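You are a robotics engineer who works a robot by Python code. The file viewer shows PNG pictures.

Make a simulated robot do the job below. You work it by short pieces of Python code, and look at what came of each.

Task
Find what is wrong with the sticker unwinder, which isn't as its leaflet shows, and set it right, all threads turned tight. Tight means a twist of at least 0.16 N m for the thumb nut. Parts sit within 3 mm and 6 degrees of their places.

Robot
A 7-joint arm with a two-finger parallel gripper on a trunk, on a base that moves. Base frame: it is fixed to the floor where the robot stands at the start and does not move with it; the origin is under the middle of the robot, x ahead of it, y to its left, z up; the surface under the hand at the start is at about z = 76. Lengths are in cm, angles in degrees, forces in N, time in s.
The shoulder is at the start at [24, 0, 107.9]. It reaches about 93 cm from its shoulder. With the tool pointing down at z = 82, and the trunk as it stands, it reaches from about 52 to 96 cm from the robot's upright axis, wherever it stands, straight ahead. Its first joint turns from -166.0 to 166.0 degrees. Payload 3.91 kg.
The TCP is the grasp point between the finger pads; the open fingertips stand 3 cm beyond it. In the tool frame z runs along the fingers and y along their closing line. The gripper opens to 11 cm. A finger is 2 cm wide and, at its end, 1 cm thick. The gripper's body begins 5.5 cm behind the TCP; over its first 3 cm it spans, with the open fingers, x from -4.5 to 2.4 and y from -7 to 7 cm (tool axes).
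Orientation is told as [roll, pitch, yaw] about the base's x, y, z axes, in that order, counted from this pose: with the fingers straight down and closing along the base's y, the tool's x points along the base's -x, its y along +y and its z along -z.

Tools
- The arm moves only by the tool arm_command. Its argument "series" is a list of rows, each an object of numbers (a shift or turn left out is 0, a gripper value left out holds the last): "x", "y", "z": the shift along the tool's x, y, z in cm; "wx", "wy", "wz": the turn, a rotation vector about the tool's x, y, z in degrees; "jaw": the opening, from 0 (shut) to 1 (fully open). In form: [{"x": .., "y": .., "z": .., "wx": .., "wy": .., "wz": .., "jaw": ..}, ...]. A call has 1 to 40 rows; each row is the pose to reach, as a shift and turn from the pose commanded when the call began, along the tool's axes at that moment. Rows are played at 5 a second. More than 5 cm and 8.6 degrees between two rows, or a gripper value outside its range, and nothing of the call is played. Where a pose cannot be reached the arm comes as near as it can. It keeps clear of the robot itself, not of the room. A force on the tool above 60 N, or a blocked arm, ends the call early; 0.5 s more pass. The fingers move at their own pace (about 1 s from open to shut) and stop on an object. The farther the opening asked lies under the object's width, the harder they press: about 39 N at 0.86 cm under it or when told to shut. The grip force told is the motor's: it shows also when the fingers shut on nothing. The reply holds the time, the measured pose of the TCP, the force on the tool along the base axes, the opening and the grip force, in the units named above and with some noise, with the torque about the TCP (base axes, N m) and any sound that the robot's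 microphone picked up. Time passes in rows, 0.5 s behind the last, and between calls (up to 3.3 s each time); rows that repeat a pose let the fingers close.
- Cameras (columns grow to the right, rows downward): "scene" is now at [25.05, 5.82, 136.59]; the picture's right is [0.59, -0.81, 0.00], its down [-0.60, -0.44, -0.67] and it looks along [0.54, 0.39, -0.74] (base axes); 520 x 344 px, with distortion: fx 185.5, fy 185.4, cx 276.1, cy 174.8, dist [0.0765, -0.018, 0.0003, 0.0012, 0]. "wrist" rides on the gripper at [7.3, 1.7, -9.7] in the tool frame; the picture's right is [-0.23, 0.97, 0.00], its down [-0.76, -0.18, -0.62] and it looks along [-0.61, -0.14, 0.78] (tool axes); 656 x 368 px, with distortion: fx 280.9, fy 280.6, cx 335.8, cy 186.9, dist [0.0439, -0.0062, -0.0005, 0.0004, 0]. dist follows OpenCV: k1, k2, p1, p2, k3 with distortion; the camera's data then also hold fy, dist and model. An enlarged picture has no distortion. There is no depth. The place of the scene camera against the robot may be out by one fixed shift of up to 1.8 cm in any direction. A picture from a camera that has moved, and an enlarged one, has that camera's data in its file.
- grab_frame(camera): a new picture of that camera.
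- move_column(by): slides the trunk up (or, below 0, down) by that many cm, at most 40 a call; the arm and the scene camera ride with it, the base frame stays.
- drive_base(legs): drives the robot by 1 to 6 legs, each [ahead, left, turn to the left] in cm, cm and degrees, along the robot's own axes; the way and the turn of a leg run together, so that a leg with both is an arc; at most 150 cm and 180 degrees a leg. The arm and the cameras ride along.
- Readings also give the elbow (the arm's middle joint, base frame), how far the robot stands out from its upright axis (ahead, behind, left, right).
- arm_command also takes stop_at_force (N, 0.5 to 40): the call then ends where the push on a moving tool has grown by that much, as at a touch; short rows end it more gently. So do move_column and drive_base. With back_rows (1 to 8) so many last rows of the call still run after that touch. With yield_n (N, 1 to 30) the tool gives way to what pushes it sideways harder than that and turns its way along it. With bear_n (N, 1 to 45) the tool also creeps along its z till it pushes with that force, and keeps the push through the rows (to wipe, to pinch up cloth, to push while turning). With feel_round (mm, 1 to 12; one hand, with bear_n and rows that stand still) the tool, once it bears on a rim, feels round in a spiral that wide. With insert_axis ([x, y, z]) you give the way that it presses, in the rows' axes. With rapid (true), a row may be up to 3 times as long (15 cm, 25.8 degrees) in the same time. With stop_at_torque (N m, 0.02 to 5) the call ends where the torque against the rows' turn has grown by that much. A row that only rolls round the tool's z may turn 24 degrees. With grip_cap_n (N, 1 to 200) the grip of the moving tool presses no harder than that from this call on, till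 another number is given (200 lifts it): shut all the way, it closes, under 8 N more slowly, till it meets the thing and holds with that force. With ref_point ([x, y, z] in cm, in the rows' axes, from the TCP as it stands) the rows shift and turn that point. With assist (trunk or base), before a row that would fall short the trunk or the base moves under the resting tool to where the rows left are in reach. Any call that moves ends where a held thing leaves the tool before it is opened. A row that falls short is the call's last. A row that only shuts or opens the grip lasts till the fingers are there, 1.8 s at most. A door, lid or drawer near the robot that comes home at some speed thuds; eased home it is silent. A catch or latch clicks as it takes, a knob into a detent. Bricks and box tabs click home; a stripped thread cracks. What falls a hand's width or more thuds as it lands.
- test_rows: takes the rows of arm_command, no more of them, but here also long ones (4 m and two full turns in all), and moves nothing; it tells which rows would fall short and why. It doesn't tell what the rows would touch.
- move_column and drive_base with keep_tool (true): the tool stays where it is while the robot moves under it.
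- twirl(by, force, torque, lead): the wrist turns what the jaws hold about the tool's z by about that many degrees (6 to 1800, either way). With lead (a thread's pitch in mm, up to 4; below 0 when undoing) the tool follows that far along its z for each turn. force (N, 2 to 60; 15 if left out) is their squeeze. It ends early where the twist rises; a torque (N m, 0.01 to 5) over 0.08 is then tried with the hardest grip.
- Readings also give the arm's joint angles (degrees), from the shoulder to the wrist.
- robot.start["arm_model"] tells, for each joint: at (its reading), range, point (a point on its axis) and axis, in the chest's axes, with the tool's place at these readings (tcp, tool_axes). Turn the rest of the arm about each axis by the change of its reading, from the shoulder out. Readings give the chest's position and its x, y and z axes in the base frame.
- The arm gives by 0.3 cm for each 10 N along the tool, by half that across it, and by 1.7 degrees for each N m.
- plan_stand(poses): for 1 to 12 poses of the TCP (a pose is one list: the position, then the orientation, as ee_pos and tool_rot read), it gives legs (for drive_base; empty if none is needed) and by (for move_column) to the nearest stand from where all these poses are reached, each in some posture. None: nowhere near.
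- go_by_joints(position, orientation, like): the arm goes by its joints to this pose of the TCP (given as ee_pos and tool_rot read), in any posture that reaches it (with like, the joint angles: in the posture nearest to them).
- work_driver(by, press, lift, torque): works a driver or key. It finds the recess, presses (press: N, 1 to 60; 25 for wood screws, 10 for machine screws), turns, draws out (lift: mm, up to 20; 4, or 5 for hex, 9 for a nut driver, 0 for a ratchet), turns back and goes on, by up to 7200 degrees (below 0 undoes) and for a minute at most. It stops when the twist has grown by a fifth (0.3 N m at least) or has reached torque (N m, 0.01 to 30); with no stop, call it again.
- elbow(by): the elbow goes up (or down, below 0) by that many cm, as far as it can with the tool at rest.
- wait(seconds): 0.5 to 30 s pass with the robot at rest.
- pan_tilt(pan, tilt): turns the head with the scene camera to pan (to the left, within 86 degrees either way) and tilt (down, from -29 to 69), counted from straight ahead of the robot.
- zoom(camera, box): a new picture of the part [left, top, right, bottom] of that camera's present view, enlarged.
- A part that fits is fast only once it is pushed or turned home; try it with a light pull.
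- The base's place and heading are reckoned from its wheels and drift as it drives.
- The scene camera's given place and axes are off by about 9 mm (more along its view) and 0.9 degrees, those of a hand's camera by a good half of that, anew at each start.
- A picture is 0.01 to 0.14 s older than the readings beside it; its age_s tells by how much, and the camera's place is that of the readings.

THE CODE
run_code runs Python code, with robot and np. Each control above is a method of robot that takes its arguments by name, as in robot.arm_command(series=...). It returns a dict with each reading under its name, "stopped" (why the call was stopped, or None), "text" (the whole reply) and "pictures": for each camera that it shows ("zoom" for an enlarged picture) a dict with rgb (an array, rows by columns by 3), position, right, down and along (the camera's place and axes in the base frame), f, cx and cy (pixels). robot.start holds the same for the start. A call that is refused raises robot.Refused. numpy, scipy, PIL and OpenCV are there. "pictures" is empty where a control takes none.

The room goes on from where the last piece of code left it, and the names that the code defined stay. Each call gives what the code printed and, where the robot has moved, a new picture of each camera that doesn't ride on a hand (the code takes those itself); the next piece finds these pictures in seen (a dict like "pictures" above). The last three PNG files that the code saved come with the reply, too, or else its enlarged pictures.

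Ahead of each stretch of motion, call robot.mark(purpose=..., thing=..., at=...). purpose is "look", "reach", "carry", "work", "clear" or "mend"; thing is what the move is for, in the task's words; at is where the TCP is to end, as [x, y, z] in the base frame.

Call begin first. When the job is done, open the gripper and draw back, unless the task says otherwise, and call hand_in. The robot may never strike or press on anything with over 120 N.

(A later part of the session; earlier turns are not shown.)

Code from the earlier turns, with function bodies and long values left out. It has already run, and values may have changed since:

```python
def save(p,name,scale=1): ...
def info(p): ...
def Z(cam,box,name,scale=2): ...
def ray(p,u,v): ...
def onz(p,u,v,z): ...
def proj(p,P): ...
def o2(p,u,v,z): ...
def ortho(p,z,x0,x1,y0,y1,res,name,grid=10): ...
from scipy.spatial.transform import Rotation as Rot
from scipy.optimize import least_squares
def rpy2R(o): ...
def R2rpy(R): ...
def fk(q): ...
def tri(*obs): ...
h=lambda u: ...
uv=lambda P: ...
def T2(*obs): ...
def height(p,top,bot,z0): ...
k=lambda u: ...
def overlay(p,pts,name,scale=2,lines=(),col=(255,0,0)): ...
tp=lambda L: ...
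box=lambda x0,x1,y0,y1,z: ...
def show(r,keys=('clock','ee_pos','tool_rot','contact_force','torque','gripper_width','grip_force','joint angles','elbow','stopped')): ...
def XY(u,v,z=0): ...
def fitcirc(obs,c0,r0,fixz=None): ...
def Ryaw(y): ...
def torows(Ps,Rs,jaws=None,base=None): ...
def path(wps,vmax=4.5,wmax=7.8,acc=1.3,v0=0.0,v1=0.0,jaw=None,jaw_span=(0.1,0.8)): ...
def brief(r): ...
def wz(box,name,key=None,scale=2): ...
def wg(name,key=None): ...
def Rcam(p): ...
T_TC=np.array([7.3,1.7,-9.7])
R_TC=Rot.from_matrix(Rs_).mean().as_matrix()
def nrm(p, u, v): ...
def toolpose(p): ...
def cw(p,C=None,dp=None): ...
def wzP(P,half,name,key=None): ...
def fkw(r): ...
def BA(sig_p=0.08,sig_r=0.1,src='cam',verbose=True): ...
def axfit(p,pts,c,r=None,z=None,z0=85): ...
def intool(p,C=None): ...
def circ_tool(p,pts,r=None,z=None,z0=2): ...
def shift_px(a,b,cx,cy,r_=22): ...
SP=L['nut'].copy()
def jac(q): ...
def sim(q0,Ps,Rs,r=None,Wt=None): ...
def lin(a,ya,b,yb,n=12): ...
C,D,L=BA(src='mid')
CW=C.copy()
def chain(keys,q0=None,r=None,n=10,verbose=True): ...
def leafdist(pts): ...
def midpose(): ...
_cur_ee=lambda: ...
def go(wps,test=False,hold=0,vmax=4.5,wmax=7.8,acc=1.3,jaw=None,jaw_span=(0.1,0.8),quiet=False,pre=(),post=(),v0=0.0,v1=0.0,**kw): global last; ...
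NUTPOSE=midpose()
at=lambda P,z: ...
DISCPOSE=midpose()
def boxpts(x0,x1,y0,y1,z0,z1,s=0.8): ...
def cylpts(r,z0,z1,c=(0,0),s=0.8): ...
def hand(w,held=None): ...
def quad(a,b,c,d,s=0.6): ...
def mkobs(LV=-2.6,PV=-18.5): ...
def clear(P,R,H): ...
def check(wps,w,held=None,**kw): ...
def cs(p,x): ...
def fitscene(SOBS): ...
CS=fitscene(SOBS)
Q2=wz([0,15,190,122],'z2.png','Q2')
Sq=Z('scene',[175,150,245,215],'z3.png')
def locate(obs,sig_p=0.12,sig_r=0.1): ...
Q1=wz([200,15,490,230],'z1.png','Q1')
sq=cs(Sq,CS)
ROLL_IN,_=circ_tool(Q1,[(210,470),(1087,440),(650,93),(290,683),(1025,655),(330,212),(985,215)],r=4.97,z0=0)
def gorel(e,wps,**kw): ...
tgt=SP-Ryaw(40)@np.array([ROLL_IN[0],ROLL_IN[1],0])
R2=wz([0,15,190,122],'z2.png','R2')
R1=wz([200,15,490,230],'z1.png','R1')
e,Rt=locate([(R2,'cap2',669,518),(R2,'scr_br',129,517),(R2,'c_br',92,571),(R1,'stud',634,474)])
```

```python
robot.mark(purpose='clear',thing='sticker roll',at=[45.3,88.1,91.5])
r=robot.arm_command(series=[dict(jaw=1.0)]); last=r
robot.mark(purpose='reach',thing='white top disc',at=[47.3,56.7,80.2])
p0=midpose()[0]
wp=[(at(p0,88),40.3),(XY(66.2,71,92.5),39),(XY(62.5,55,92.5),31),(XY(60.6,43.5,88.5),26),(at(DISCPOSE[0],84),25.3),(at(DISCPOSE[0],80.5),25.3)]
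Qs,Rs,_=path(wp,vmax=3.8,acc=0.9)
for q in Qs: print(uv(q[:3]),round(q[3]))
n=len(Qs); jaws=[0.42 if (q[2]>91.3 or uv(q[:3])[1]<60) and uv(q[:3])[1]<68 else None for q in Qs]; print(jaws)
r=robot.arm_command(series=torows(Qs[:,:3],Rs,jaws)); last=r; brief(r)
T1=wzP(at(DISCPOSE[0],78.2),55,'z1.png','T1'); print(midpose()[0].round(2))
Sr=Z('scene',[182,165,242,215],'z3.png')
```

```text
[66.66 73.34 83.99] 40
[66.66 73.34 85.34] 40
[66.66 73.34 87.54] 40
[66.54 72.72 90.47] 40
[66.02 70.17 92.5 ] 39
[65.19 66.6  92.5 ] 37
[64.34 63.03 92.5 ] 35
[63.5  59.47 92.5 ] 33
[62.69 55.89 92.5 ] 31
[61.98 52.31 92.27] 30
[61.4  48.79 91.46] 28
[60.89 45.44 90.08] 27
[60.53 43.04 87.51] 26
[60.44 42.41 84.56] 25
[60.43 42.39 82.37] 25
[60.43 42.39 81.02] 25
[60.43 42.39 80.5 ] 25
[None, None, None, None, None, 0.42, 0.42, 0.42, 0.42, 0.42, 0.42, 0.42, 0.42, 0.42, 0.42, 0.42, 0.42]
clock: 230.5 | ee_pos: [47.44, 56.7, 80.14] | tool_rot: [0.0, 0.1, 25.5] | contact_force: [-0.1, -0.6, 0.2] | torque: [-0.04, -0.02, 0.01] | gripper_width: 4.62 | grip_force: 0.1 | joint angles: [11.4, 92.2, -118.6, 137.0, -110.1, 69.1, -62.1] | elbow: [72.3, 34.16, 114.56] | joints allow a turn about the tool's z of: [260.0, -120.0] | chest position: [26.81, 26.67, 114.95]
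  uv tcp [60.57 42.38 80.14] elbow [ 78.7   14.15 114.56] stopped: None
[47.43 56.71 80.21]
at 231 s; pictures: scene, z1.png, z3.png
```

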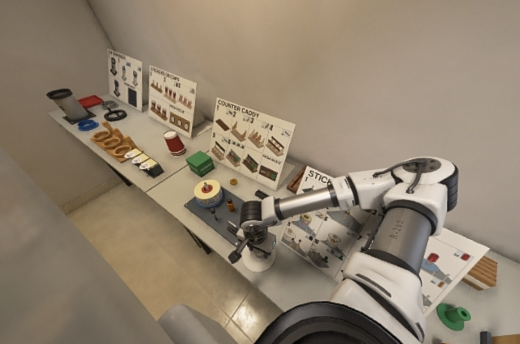

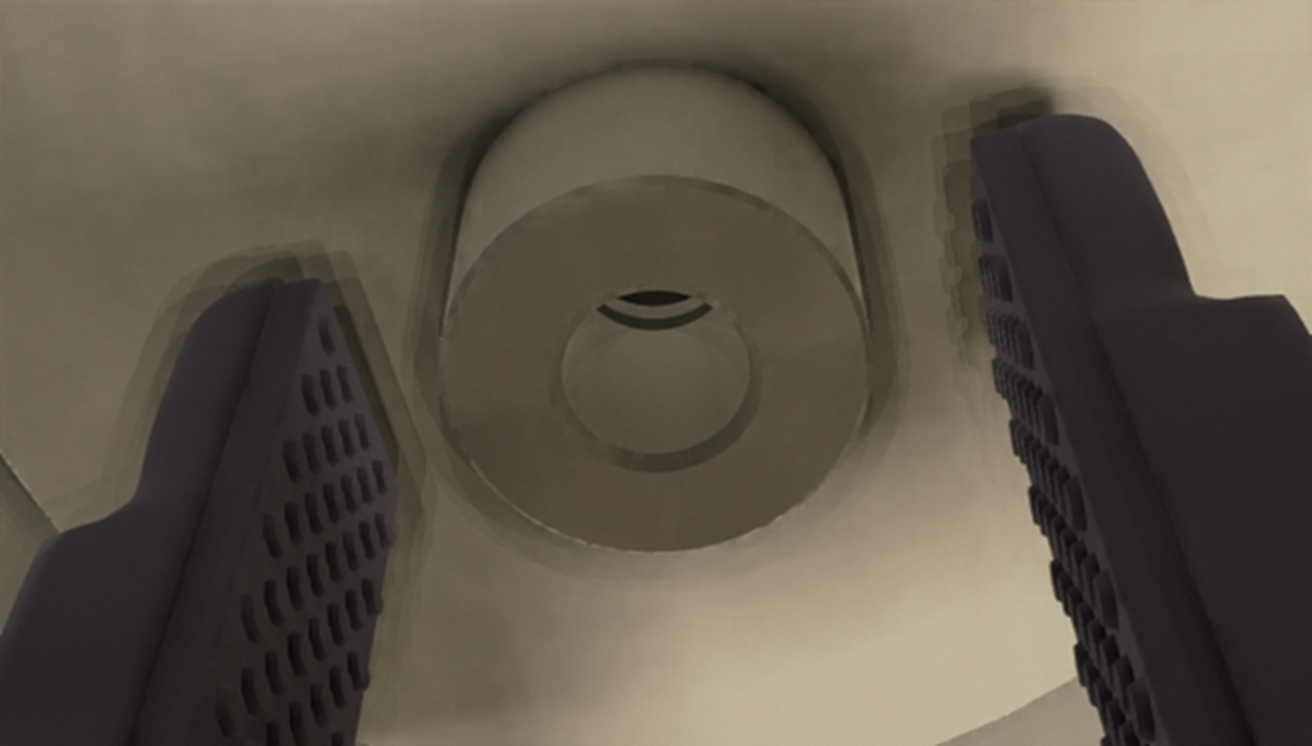

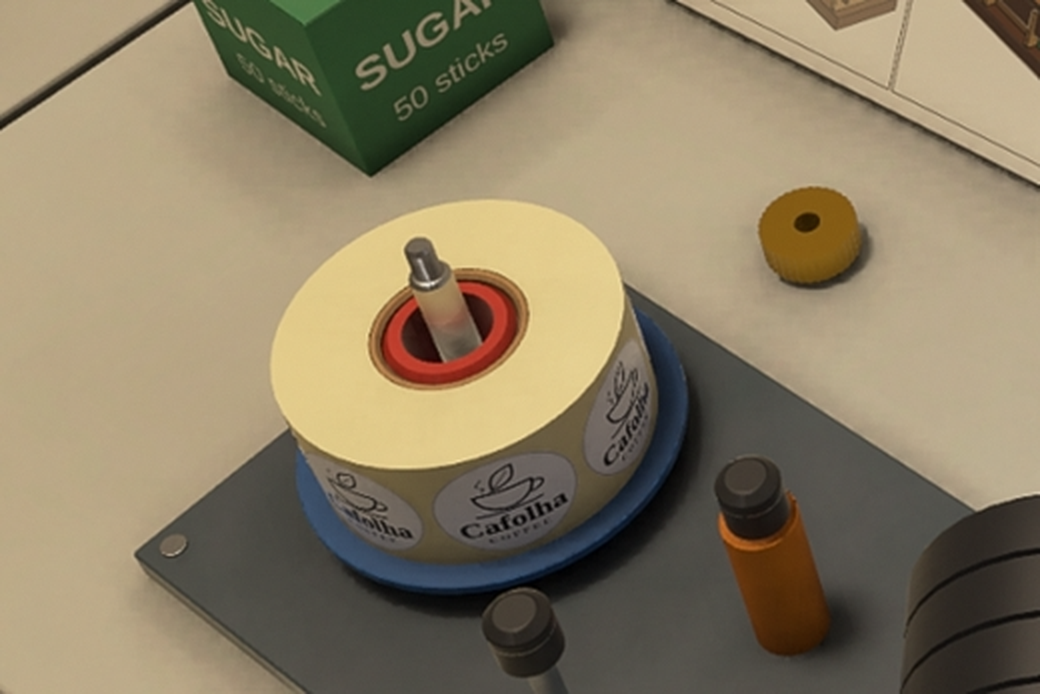

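```python
x,_=circ_tool(T1,[(438,365),(871,365),(655,552),(655,174),(497,500),(815,490),(515,222),(790,218)],r=1.5); print(x,_)
row=dict(x=float(x[0]),y=float(x[1]))
r=robot.arm_command(series=[{**row,'jaw':0.33},{**row,'jaw':0.0}],grip_cap_n=25); last=r; brief(r)
T2_=wzP(at(DISCPOSE[0],78.2),55,'z2.png','T2')
robot.mark(purpose='carry',thing='white top disc: onto the spindle',at=[45.3,88.1,87.8])
p0=midpose()[0]
wp=[(at(p0,84),25.5),(XY(60.6,43,90),26),(XY(62,51,93.5),30),(XY(65.8,69,94),39),(at(SP,92.6),40)]
r=go(wp,vmax=3.8,acc=0.9)
U2=wz([0,15,190,122],'z3.png','U2'); U1=wz([240,70,440,190],'z1.png','U1'); print(midpose()[0].round(2))
```

```text
[ 0.203 -0.056  1.93 ] 0.022
clock: 231.8 | ee_pos: [47.31, 56.59, 80.39] | tool_rot: [0.1, 0.1, 25.5] | contact_force: [0.6, 0.0, -0.4] | torque: [-0.01, -0.03, -0.04] | gripper_width: 2.95 | grip_force: 23.0 | joint angles: [11.5, 92.3, -118.6, 137.5, -110.2, 69.2, -61.8] | elbow: [72.6, 34.38, 114.47] | joints allow a turn about the tool's z of: [260.0, -120.0] | chest position: [26.81, 26.66, 114.95]
  uv tcp [60.42 42.31 80.39] elbow [ 79.05  14.28 114.47] stopped: None
clock: 235.4 | ee_pos: [45.3, 88.27, 92.5] | tool_rot: [-0.1, 0.0, 39.7] | contact_force: [-0.6, -0.3, -0.5] | torque: [0.03, 0.03, -0.01] | gripper_width: 2.95 | grip_force: 22.6 | joint angles: [-27.4, 95.1, -98.8, 79.8, -83.3, 82.4, -98.6] | elbow: [60.38, 56.1, 117.46] | joints allow a turn about the tool's z of: [290.0, -70.0] | chest position: [26.68, 26.74, 114.65]
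  uv tcp [66.73 73.42 92.5 ] elbow [ 72.91  38.43 117.46] stopped: None
[45.28 88.28 92.59]
at 235 s; pictures: scene, z2.png, z3.png, z1.png
```

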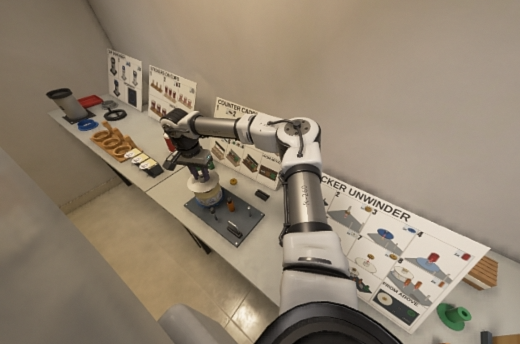

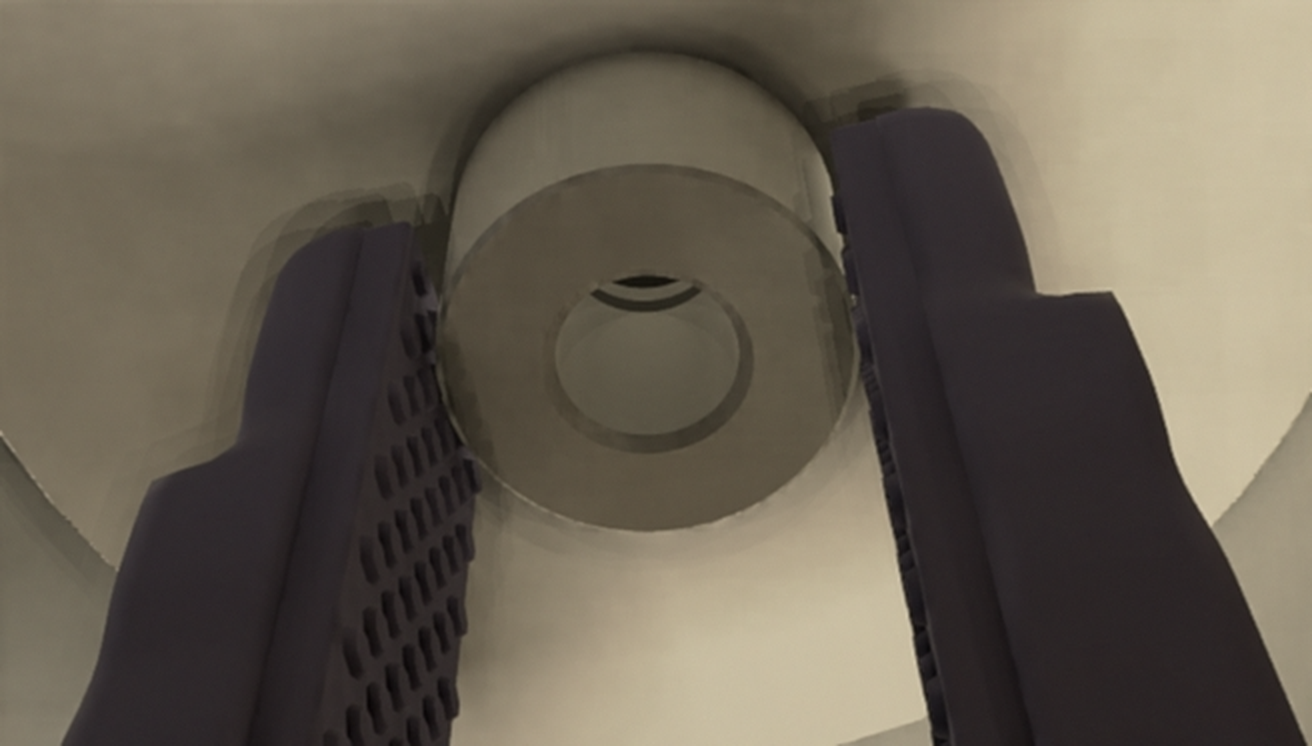

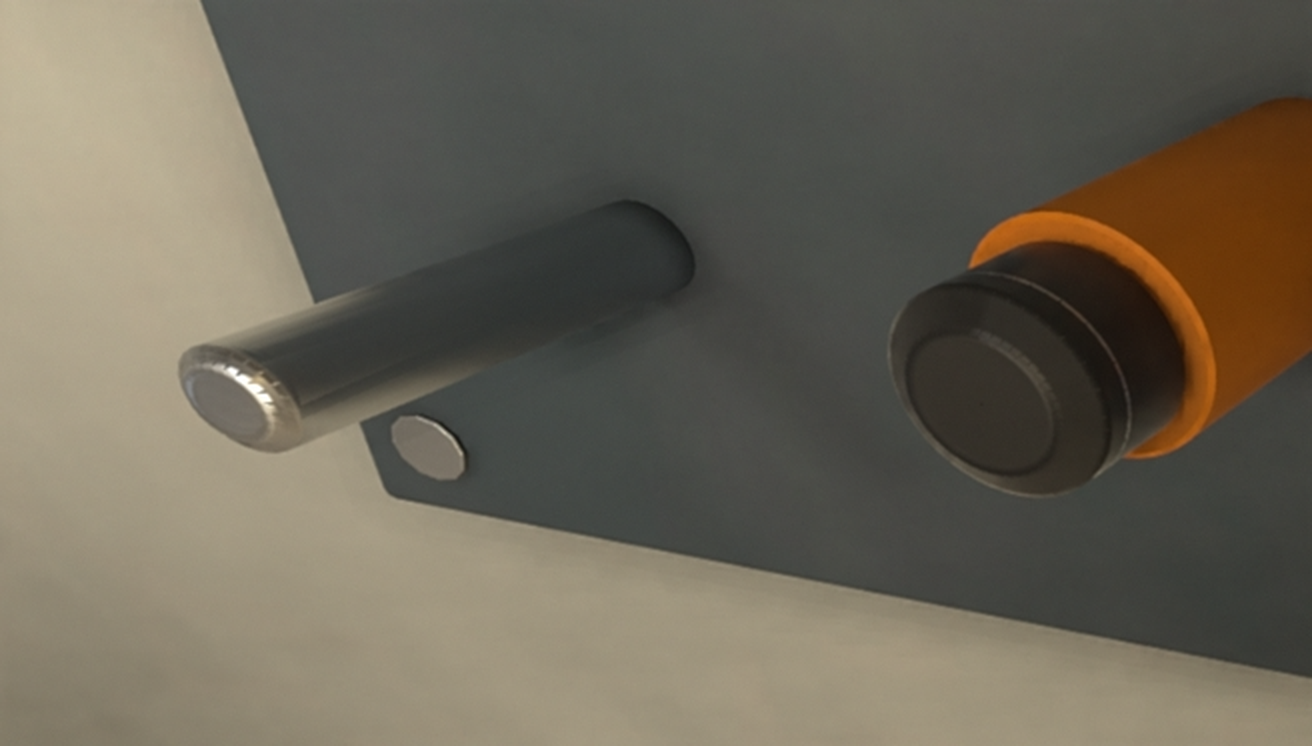

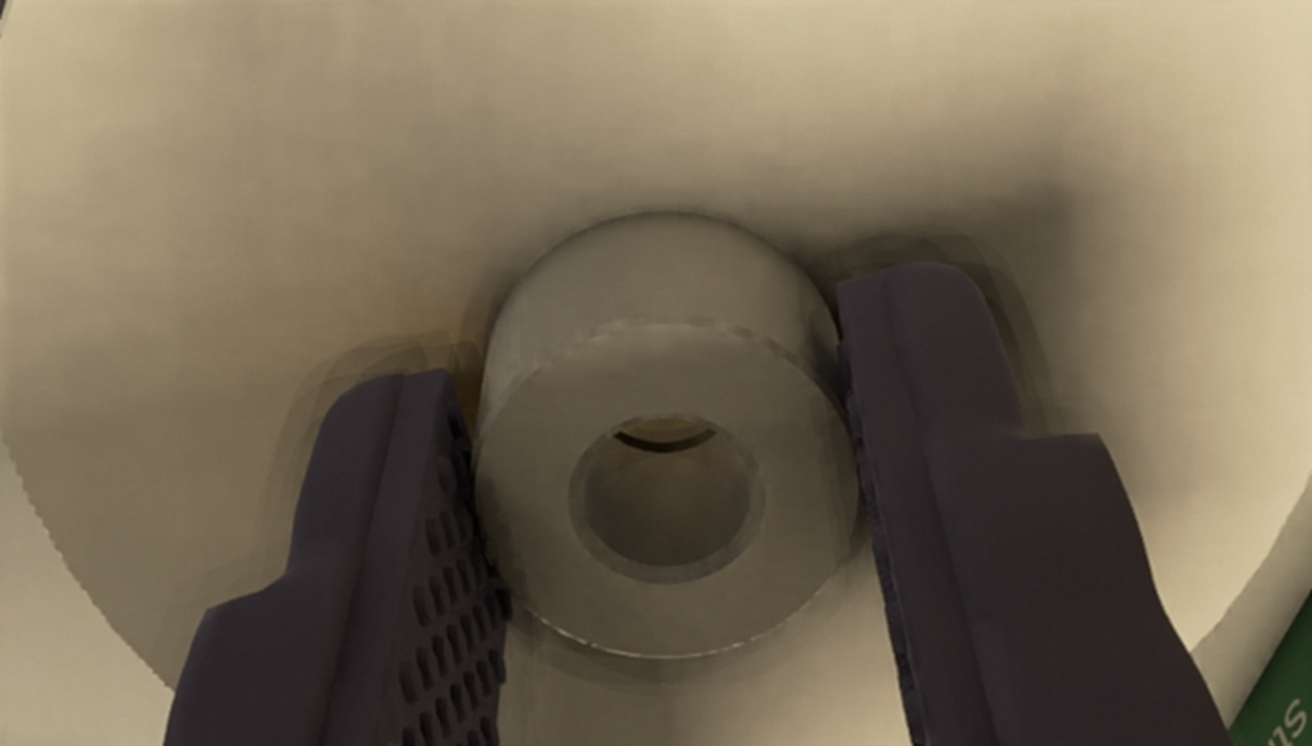

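```python
HUB_IN,_=circ_tool(T2_,[(437,345),(648,531),(648,163),(497,488),(815,462),(512,208),(778,203)],r=1.5); print(HUB_IN,_)
e,Rt=locate([(U2,'cap2',981,403),(U2,'post3',228,404),(U2,'scr_br',428,447),(U2,'c_br',389,496)]); print(e.round(2),R2rpy(Rt).round(2))
tgt=SP-Ryaw(40)@np.array([HUB_IN[0],HUB_IN[1],0]); print('shift',(tgt-e)[:2].round(2))
r=gorel(e,[(at(tgt,91.6),39.8),(at(tgt,87.2),39.8)],vmax=0.45,acc=0.3,stop_at_force=7)
U3=wz([240,70,440,190],'z1.png','U3'); print(midpose()[0].round(2))
Sr=Z('scene',[182,165,242,215],'z3.png')
```

```text
[-0.023 -0.012  2.051] 0.039
locate [-0.05 -0.08  0.03  0.03  0.    0.02] res 0.5
[45.23 88.2  92.62] [-1.000e-01  1.000e-02  3.982e+01]
shift [ 0.05 -0.06]
clock: 237.6 | ee_pos: [45.32, 88.19, 90.0] | tool_rot: [-0.2, 0.1, 39.7] | contact_force: [-0.6, -2.1, -0.2] | torque: [-0.02, 0.05, 0.01] | gripper_width: 2.95 | grip_force: 22.5 | joint angles: [-27.6, 93.3, -100.3, 79.5, -84.8, 80.7, -98.7] | elbow: [60.79, 55.94, 116.17] | joints allow a turn about the tool's z of: [270.0, -70.0] | chest position: [26.69, 26.74, 114.65] | stopped in row 8: the force on the tool changed by as much as was asked; the commanded pose now lies on the row's line, as far along as the tool got
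  uv tcp [66.73 73.34 90.  ] elbow [ 73.26  38.17 116.17] stopped: stopped in row 8: the force on the tool changed by as much as was asked; the commanded pose now lies on the row's line, as far along as the tool got
[45.31 88.21 90.11]
at 238 s; pictures: scene, z1.png, z3.png
```

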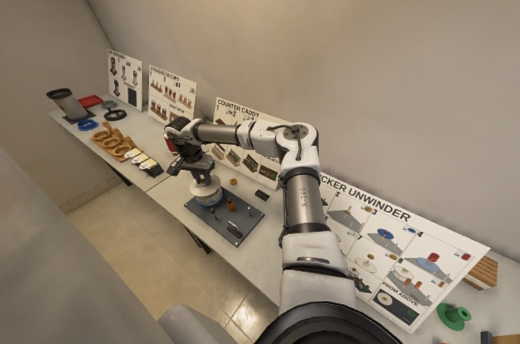

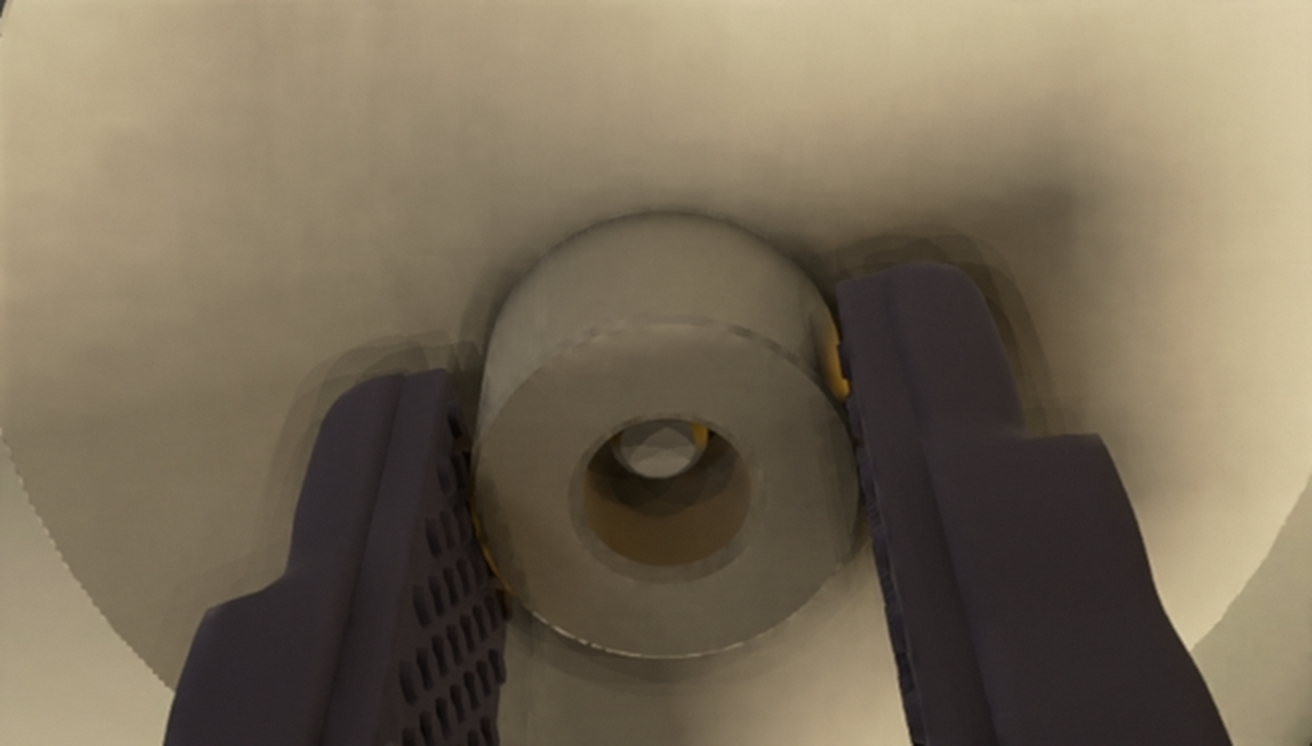

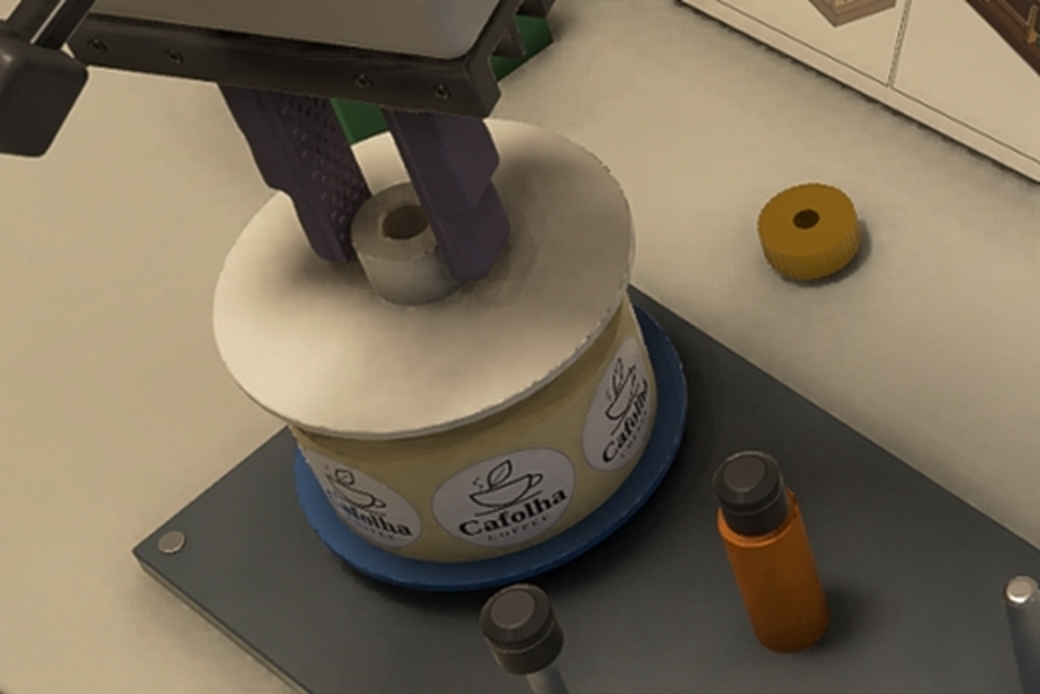

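```python
U4=wz([0,15,190,122],'z3.png','U4')
q=intool(U3); print('stud in tool',o2(q,660,448,-(90.05-87.33))*[1,-1,-1])
p0=midpose()[0]; d=np.array([-0.04,-0.11,0])
r=go([(p0+d+[0,0,-0.1],39.7),(at(p0+d,87.3),39.7)],vmax=0.35,acc=0.2,stop_at_force=10)
U5=wz([240,70,440,190],'z1.png','U5'); print(midpose()[0].round(2))
Sr=Z('scene',[182,165,242,215],'z3.png')
```

```text
stud in tool [ 0.05 -0.03  2.72]
clock: 239.8 | ee_pos: [45.39, 88.2, 87.81] | tool_rot: [0.0, 0.1, 39.7] | contact_force: [-0.7, -1.1, 8.8] | torque: [-0.02, 0.08, 0.05] | gripper_width: 2.95 | grip_force: 22.0 | joint angles: [-27.9, 91.5, -101.6, 78.9, -86.1, 79.0, -98.9] | elbow: [60.86, 56.15, 114.72] | joints allow a turn about the tool's z of: [270.0, -70.0] | chest position: [26.7, 26.7, 114.78]
  uv tcp [66.8  73.33 87.81] elbow [ 73.39  38.36 114.72] stopped: None
[45.35 88.16 87.89]
at 240 s; pictures: scene, z1.png, z3.png
```

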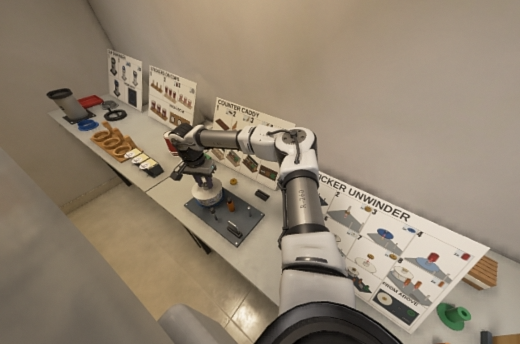

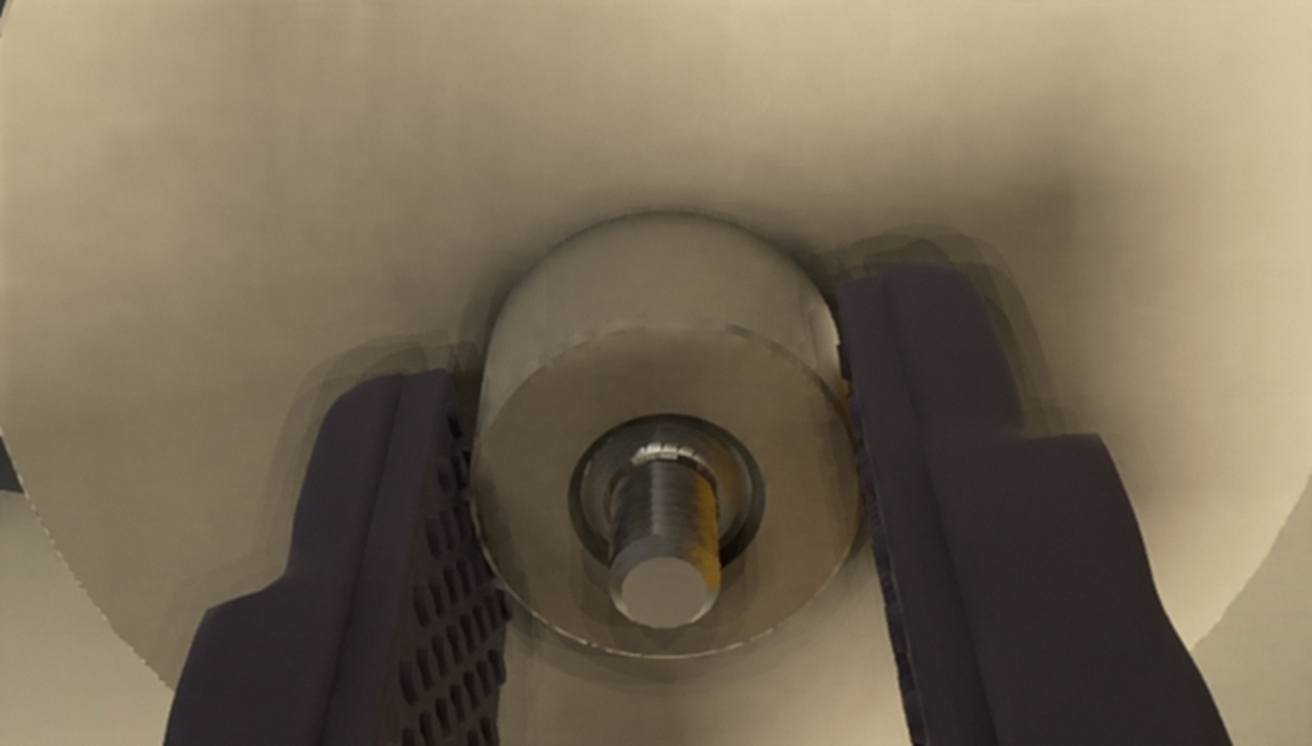

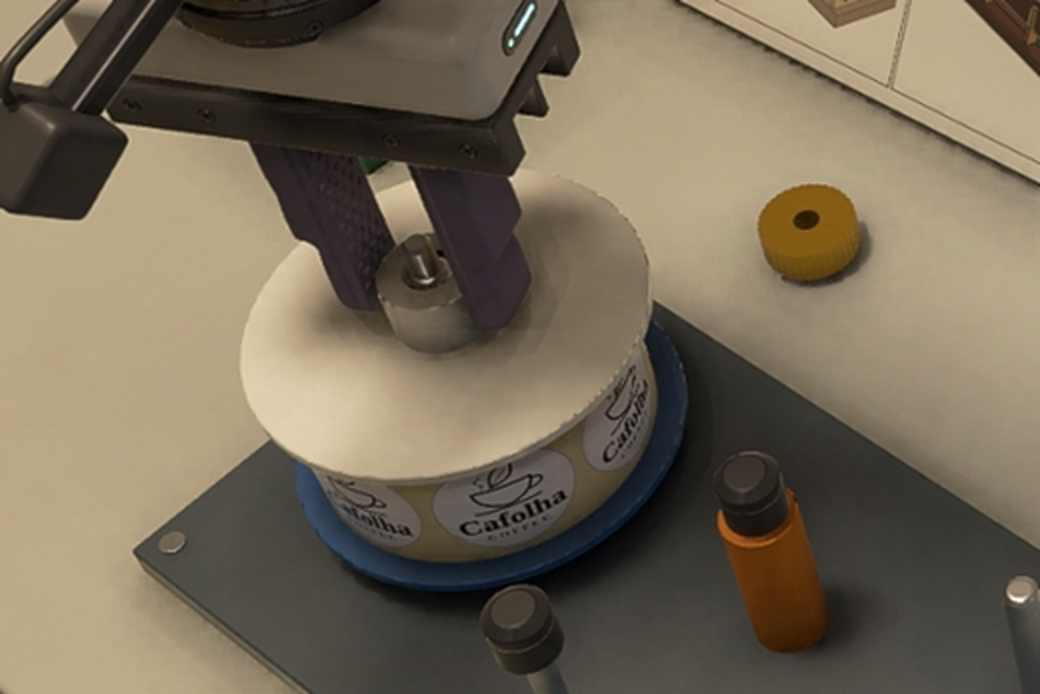

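```python
robot.mark(purpose='clear',thing='white top disc',at=[45.3,88.1,91.5])
r=robot.arm_command(series=[dict(z=-0.25),dict(z=-0.25,jaw=0.42)]); last=r
robot.mark(purpose='reach',thing='thumb nut',at=[57.4,90.2,79.6])
p0=midpose()[0]
wp=[(at(p0,90.3),40),(XY(71,72.9,92.3),48),(XY(77.5,72.3,90.3),57),(at(NUTPOSE[0],85),60),(at(NUTPOSE[0],79.9),60)]
r=go(wp,vmax=3.3,acc=0.8)
V1=wzP(at(NUTPOSE[0],77.4),55,'z1.png','V1'); print(midpose()[0].round(2))
```

```text
clock: 243.4 | ee_pos: [57.12, 90.38, 79.8] | tool_rot: [-0.2, 0.2, 60.0] | contact_force: [0.4, 0.0, 0.3] | torque: [0.0, -0.01, -0.01] | gripper_width: 4.61 | grip_force: 0.1 | joint angles: [-27.4, 83.3, -103.9, 58.8, -88.7, 74.9, -138.4] | elbow: [60.82, 55.62, 109.62] | joints allow a turn about the tool's z of: [310.0, -30.0] | chest position: [26.72, 26.75, 114.76]
  uv tcp [78.69 72.38 79.8 ] elbow [ 73.21  37.86 109.62] stopped: None
[57.09 90.33 79.84]
at 243 s; pictures: scene, z1.png
```

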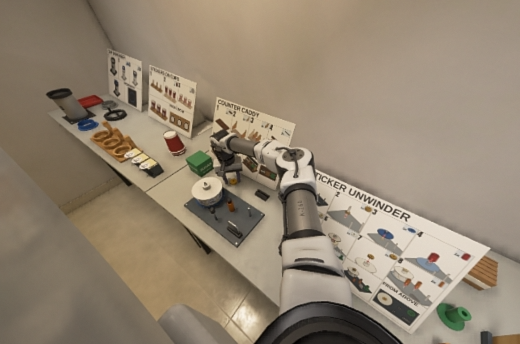

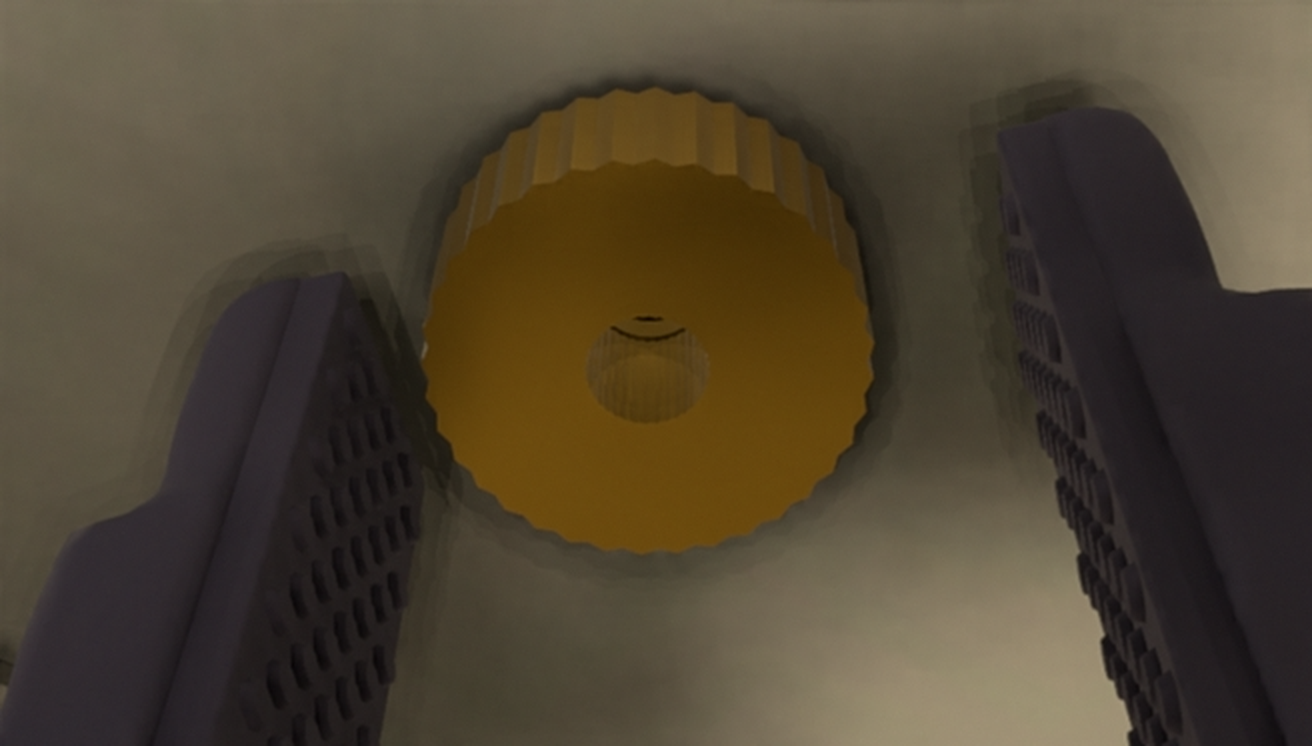

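```python
x,_=circ_tool(V1,[(422,352),(875,352),(650,555),(650,160),(480,492),(815,497),(505,200),(790,203)],r=1.595); print(x,_)
row=dict(x=float(x[0]),y=float(x[1]),z=float(np.clip(x[2]-1.97,0,0.3)))
r=robot.arm_command(series=[{**row,'jaw':0.36},{**row,'jaw':0.0}],grip_cap_n=25); last=r; brief(r)
robot.mark(purpose='carry',thing='thumb nut: onto the stud',at=[45.3,88.1,90.5])
p0=midpose()[0]
wp=[(at(p0,85),59),(XY(77.5,72.3,90.8),54),(XY(71,72.9,93),45),(at(SP,91.6),40)]
r=go(wp,vmax=3.3,acc=0.8)
X2=wz([0,15,190,122],'z3.png','X2'); X1=wz([240,70,440,190],'z1.png','X1'); print(midpose()[0].round(2))
Sr=Z('scene',[188,165,228,205],'z2.png')
```

```text
[ 0.171 -0.287  2.058] 0.018
clock: 244.9 | ee_pos: [57.28, 90.06, 79.77] | tool_rot: [-0.2, 0.2, 60.0] | contact_force: [0.2, -0.1, 0.5] | torque: [0.01, 0.05, 0.0] | gripper_width: 3.14 | grip_force: 22.6 | joint angles: [-26.7, 83.4, -104.0, 59.7, -88.8, 74.8, -138.1] | elbow: [60.96, 55.23, 109.76] | joints allow a turn about the tool's z of: [310.0, -30.0] | chest position: [26.72, 26.75, 114.76]
  uv tcp [78.76 72.03 79.77] elbow [ 73.24  37.44 109.76] stopped: None
clock: 247.5 | ee_pos: [45.49, 88.15, 91.54] | tool_rot: [0.5, -0.3, 40.5] | contact_force: [0.6, 0.2, -0.6] | torque: [-0.01, 0.04, -0.03] | gripper_width: 3.13 | grip_force: 22.1 | joint angles: [-26.5, 94.3, -99.2, 80.9, -84.4, 81.1, -99.0] | elbow: [61.51, 55.71, 117.09] | joints allow a turn about the tool's z of: [270.0, -70.0] | chest position: [26.85, 26.6, 114.82]
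  uv tcp [66.88 73.26 91.54] elbow [ 73.9   37.76 117.09] stopped: None
[45.5  88.06 91.58]
at 247 s; pictures: scene, z3.png, z1.png, z2.png
```

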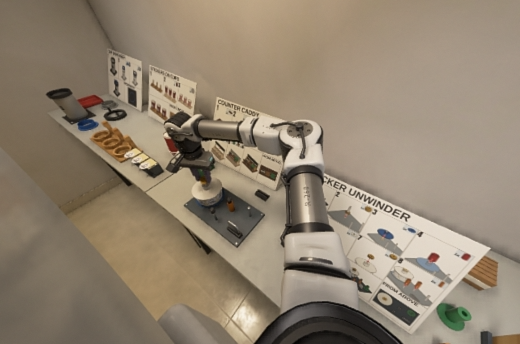

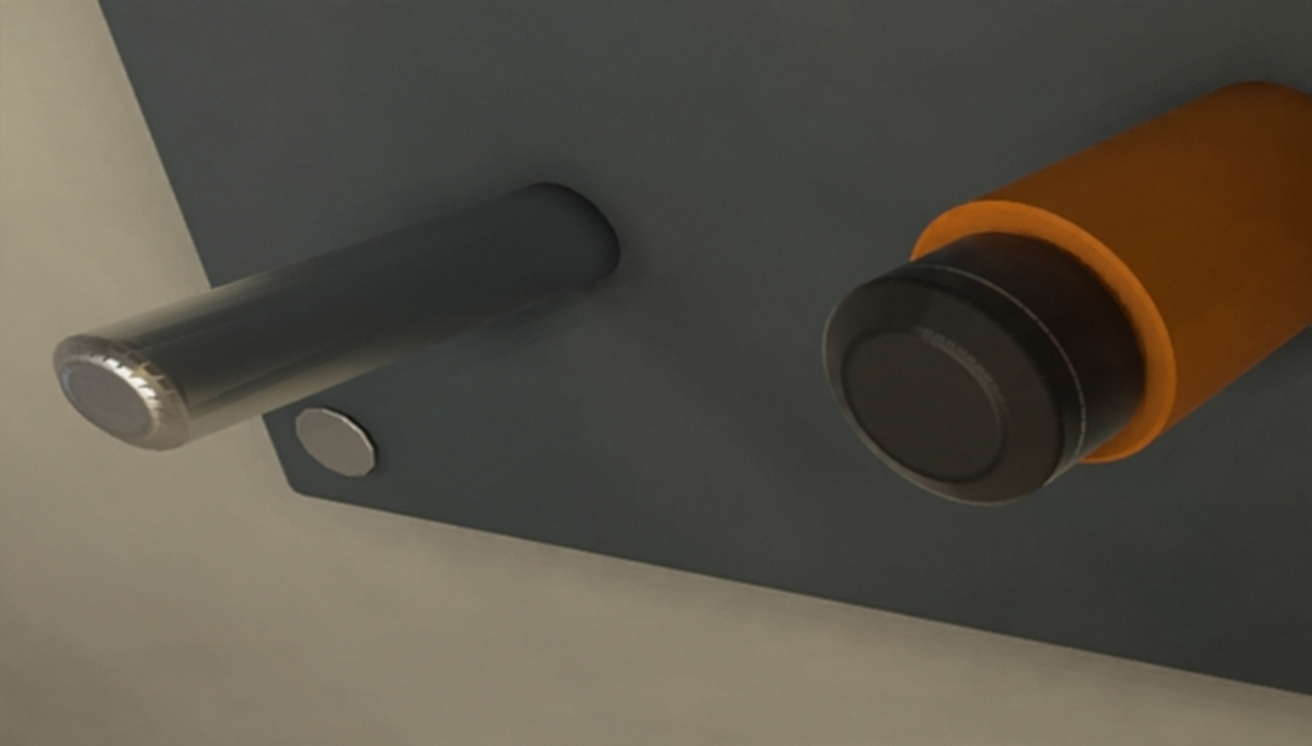

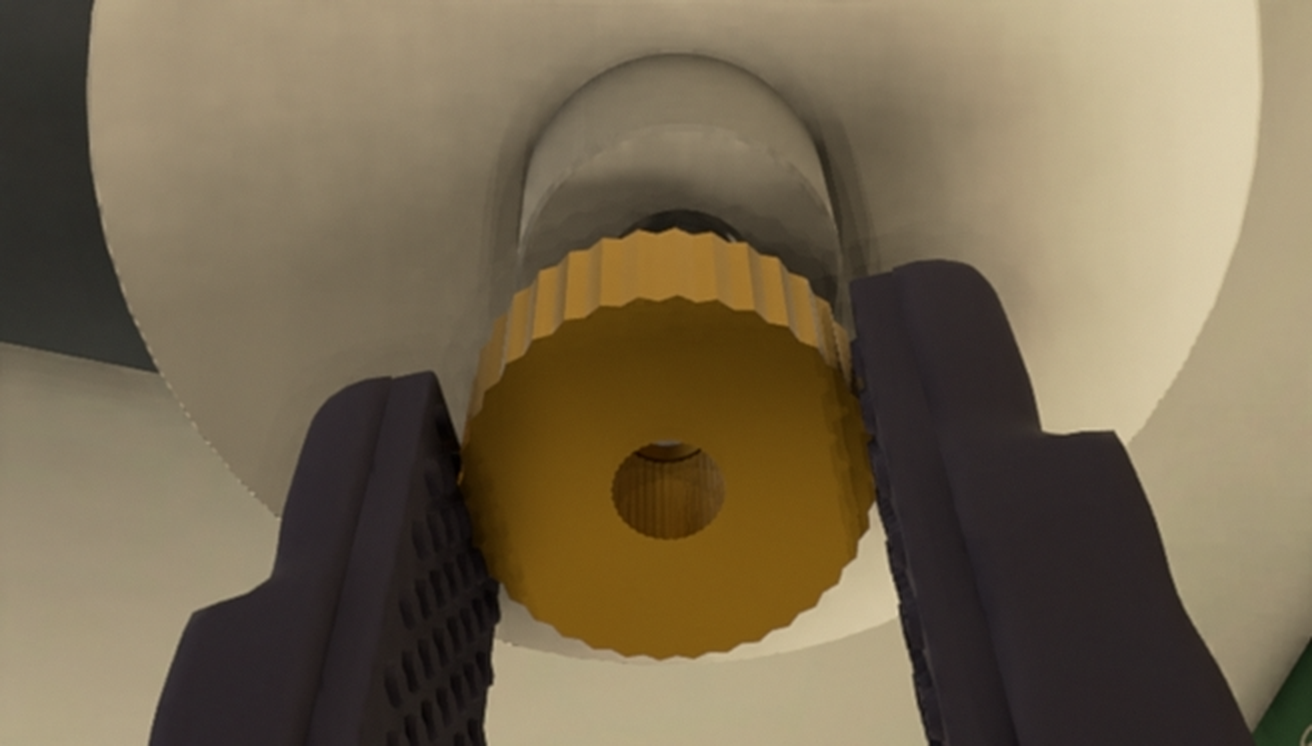

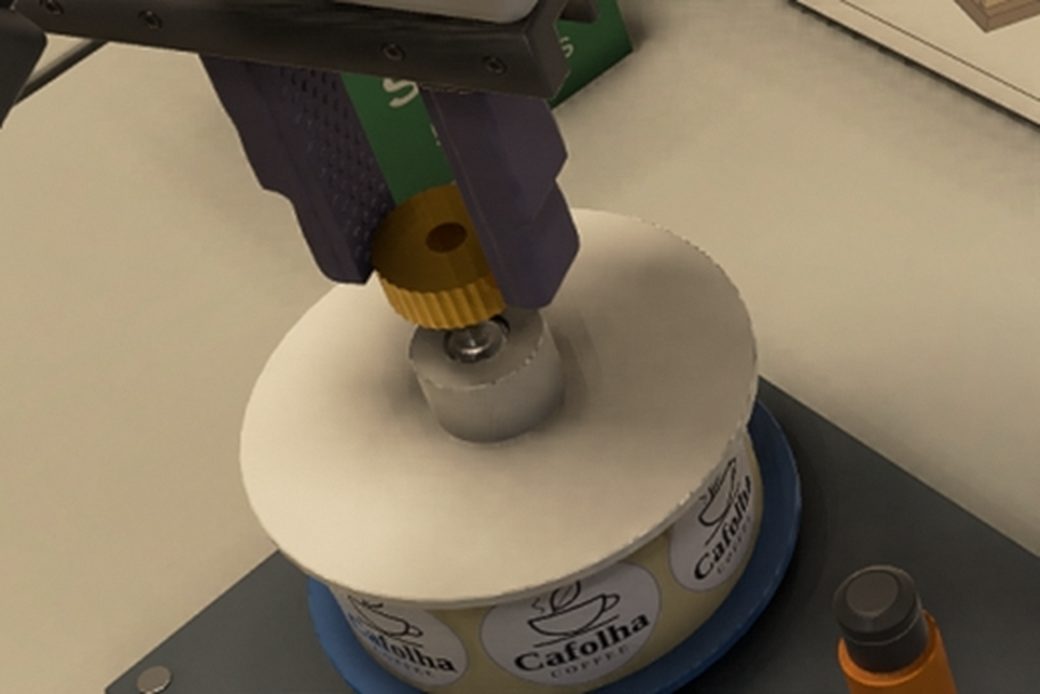

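```python
NUT_IN,_=circ_tool(X1,[(459,480),(877,482),(675,659),(675,295),(530,612),(822,602),(530,340),(815,345)],r=1.595); print(NUT_IN,_)
e,Rt=locate([(X2,'cap2',923,405),(X2,'post3',107,398),(X2,'scr_br',335,441),(X2,'c_br',292,491)]); print(e.round(2),R2rpy(Rt).round(2))
tgt=SP+[0.01,0,0]-Ryaw(40)@np.array([NUT_IN[0],NUT_IN[1],0]); print('shift',(tgt-e)[:2].round(2))
r=gorel(e,[(at(tgt,91.1),40.3),(at(tgt,89.9),40.3)],vmax=0.2,acc=0.2,stop_at_force=4)
X4=wz([0,15,190,122],'z3.png','X4'); X3=wz([240,70,440,190],'z1.png','X3'); print(midpose()[0].round(2))
Sr=Z('scene',[188,165,228,205],'z2.png')
```

```text
[-0.017  0.017  2.162] 0.017
locate [ 0.02 -0.06  0.05  0.05  0.02  0.02] res 0.8
[45.52 87.99 91.64] [ 0.56 -0.29 40.55]
shift [-0.2   0.13]
clock: 249.8 | ee_pos: [45.3, 88.05, 90.45] | tool_rot: [0.2, 0.1, 40.0] | contact_force: [-0.6, -0.1, 0.1] | torque: [0.02, 0.07, 0.03] | gripper_width: 3.13 | grip_force: 23.0 | joint angles: [-27.3, 93.5, -99.9, 79.9, -84.6, 80.9, -98.8] | elbow: [60.68, 56.08, 116.45] | joints allow a turn about the tool's z of: [270.0, -70.0] | chest position: [26.84, 26.59, 114.82] | stopped in row 9: the force on the tool changed by as much as was asked; the commanded pose now lies on the row's line, as far along as the tool got
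  uv tcp [66.67 73.21 90.45] elbow [ 73.19  38.34 116.45] stopped: stopped in row 9: the force on the tool changed by as much as was asked; the commanded pose now lies on the row's line, as far along as the tool got
[45.24 88.1  90.51]
at 250 s; pictures: scene, z3.png, z1.png, z2.png
```

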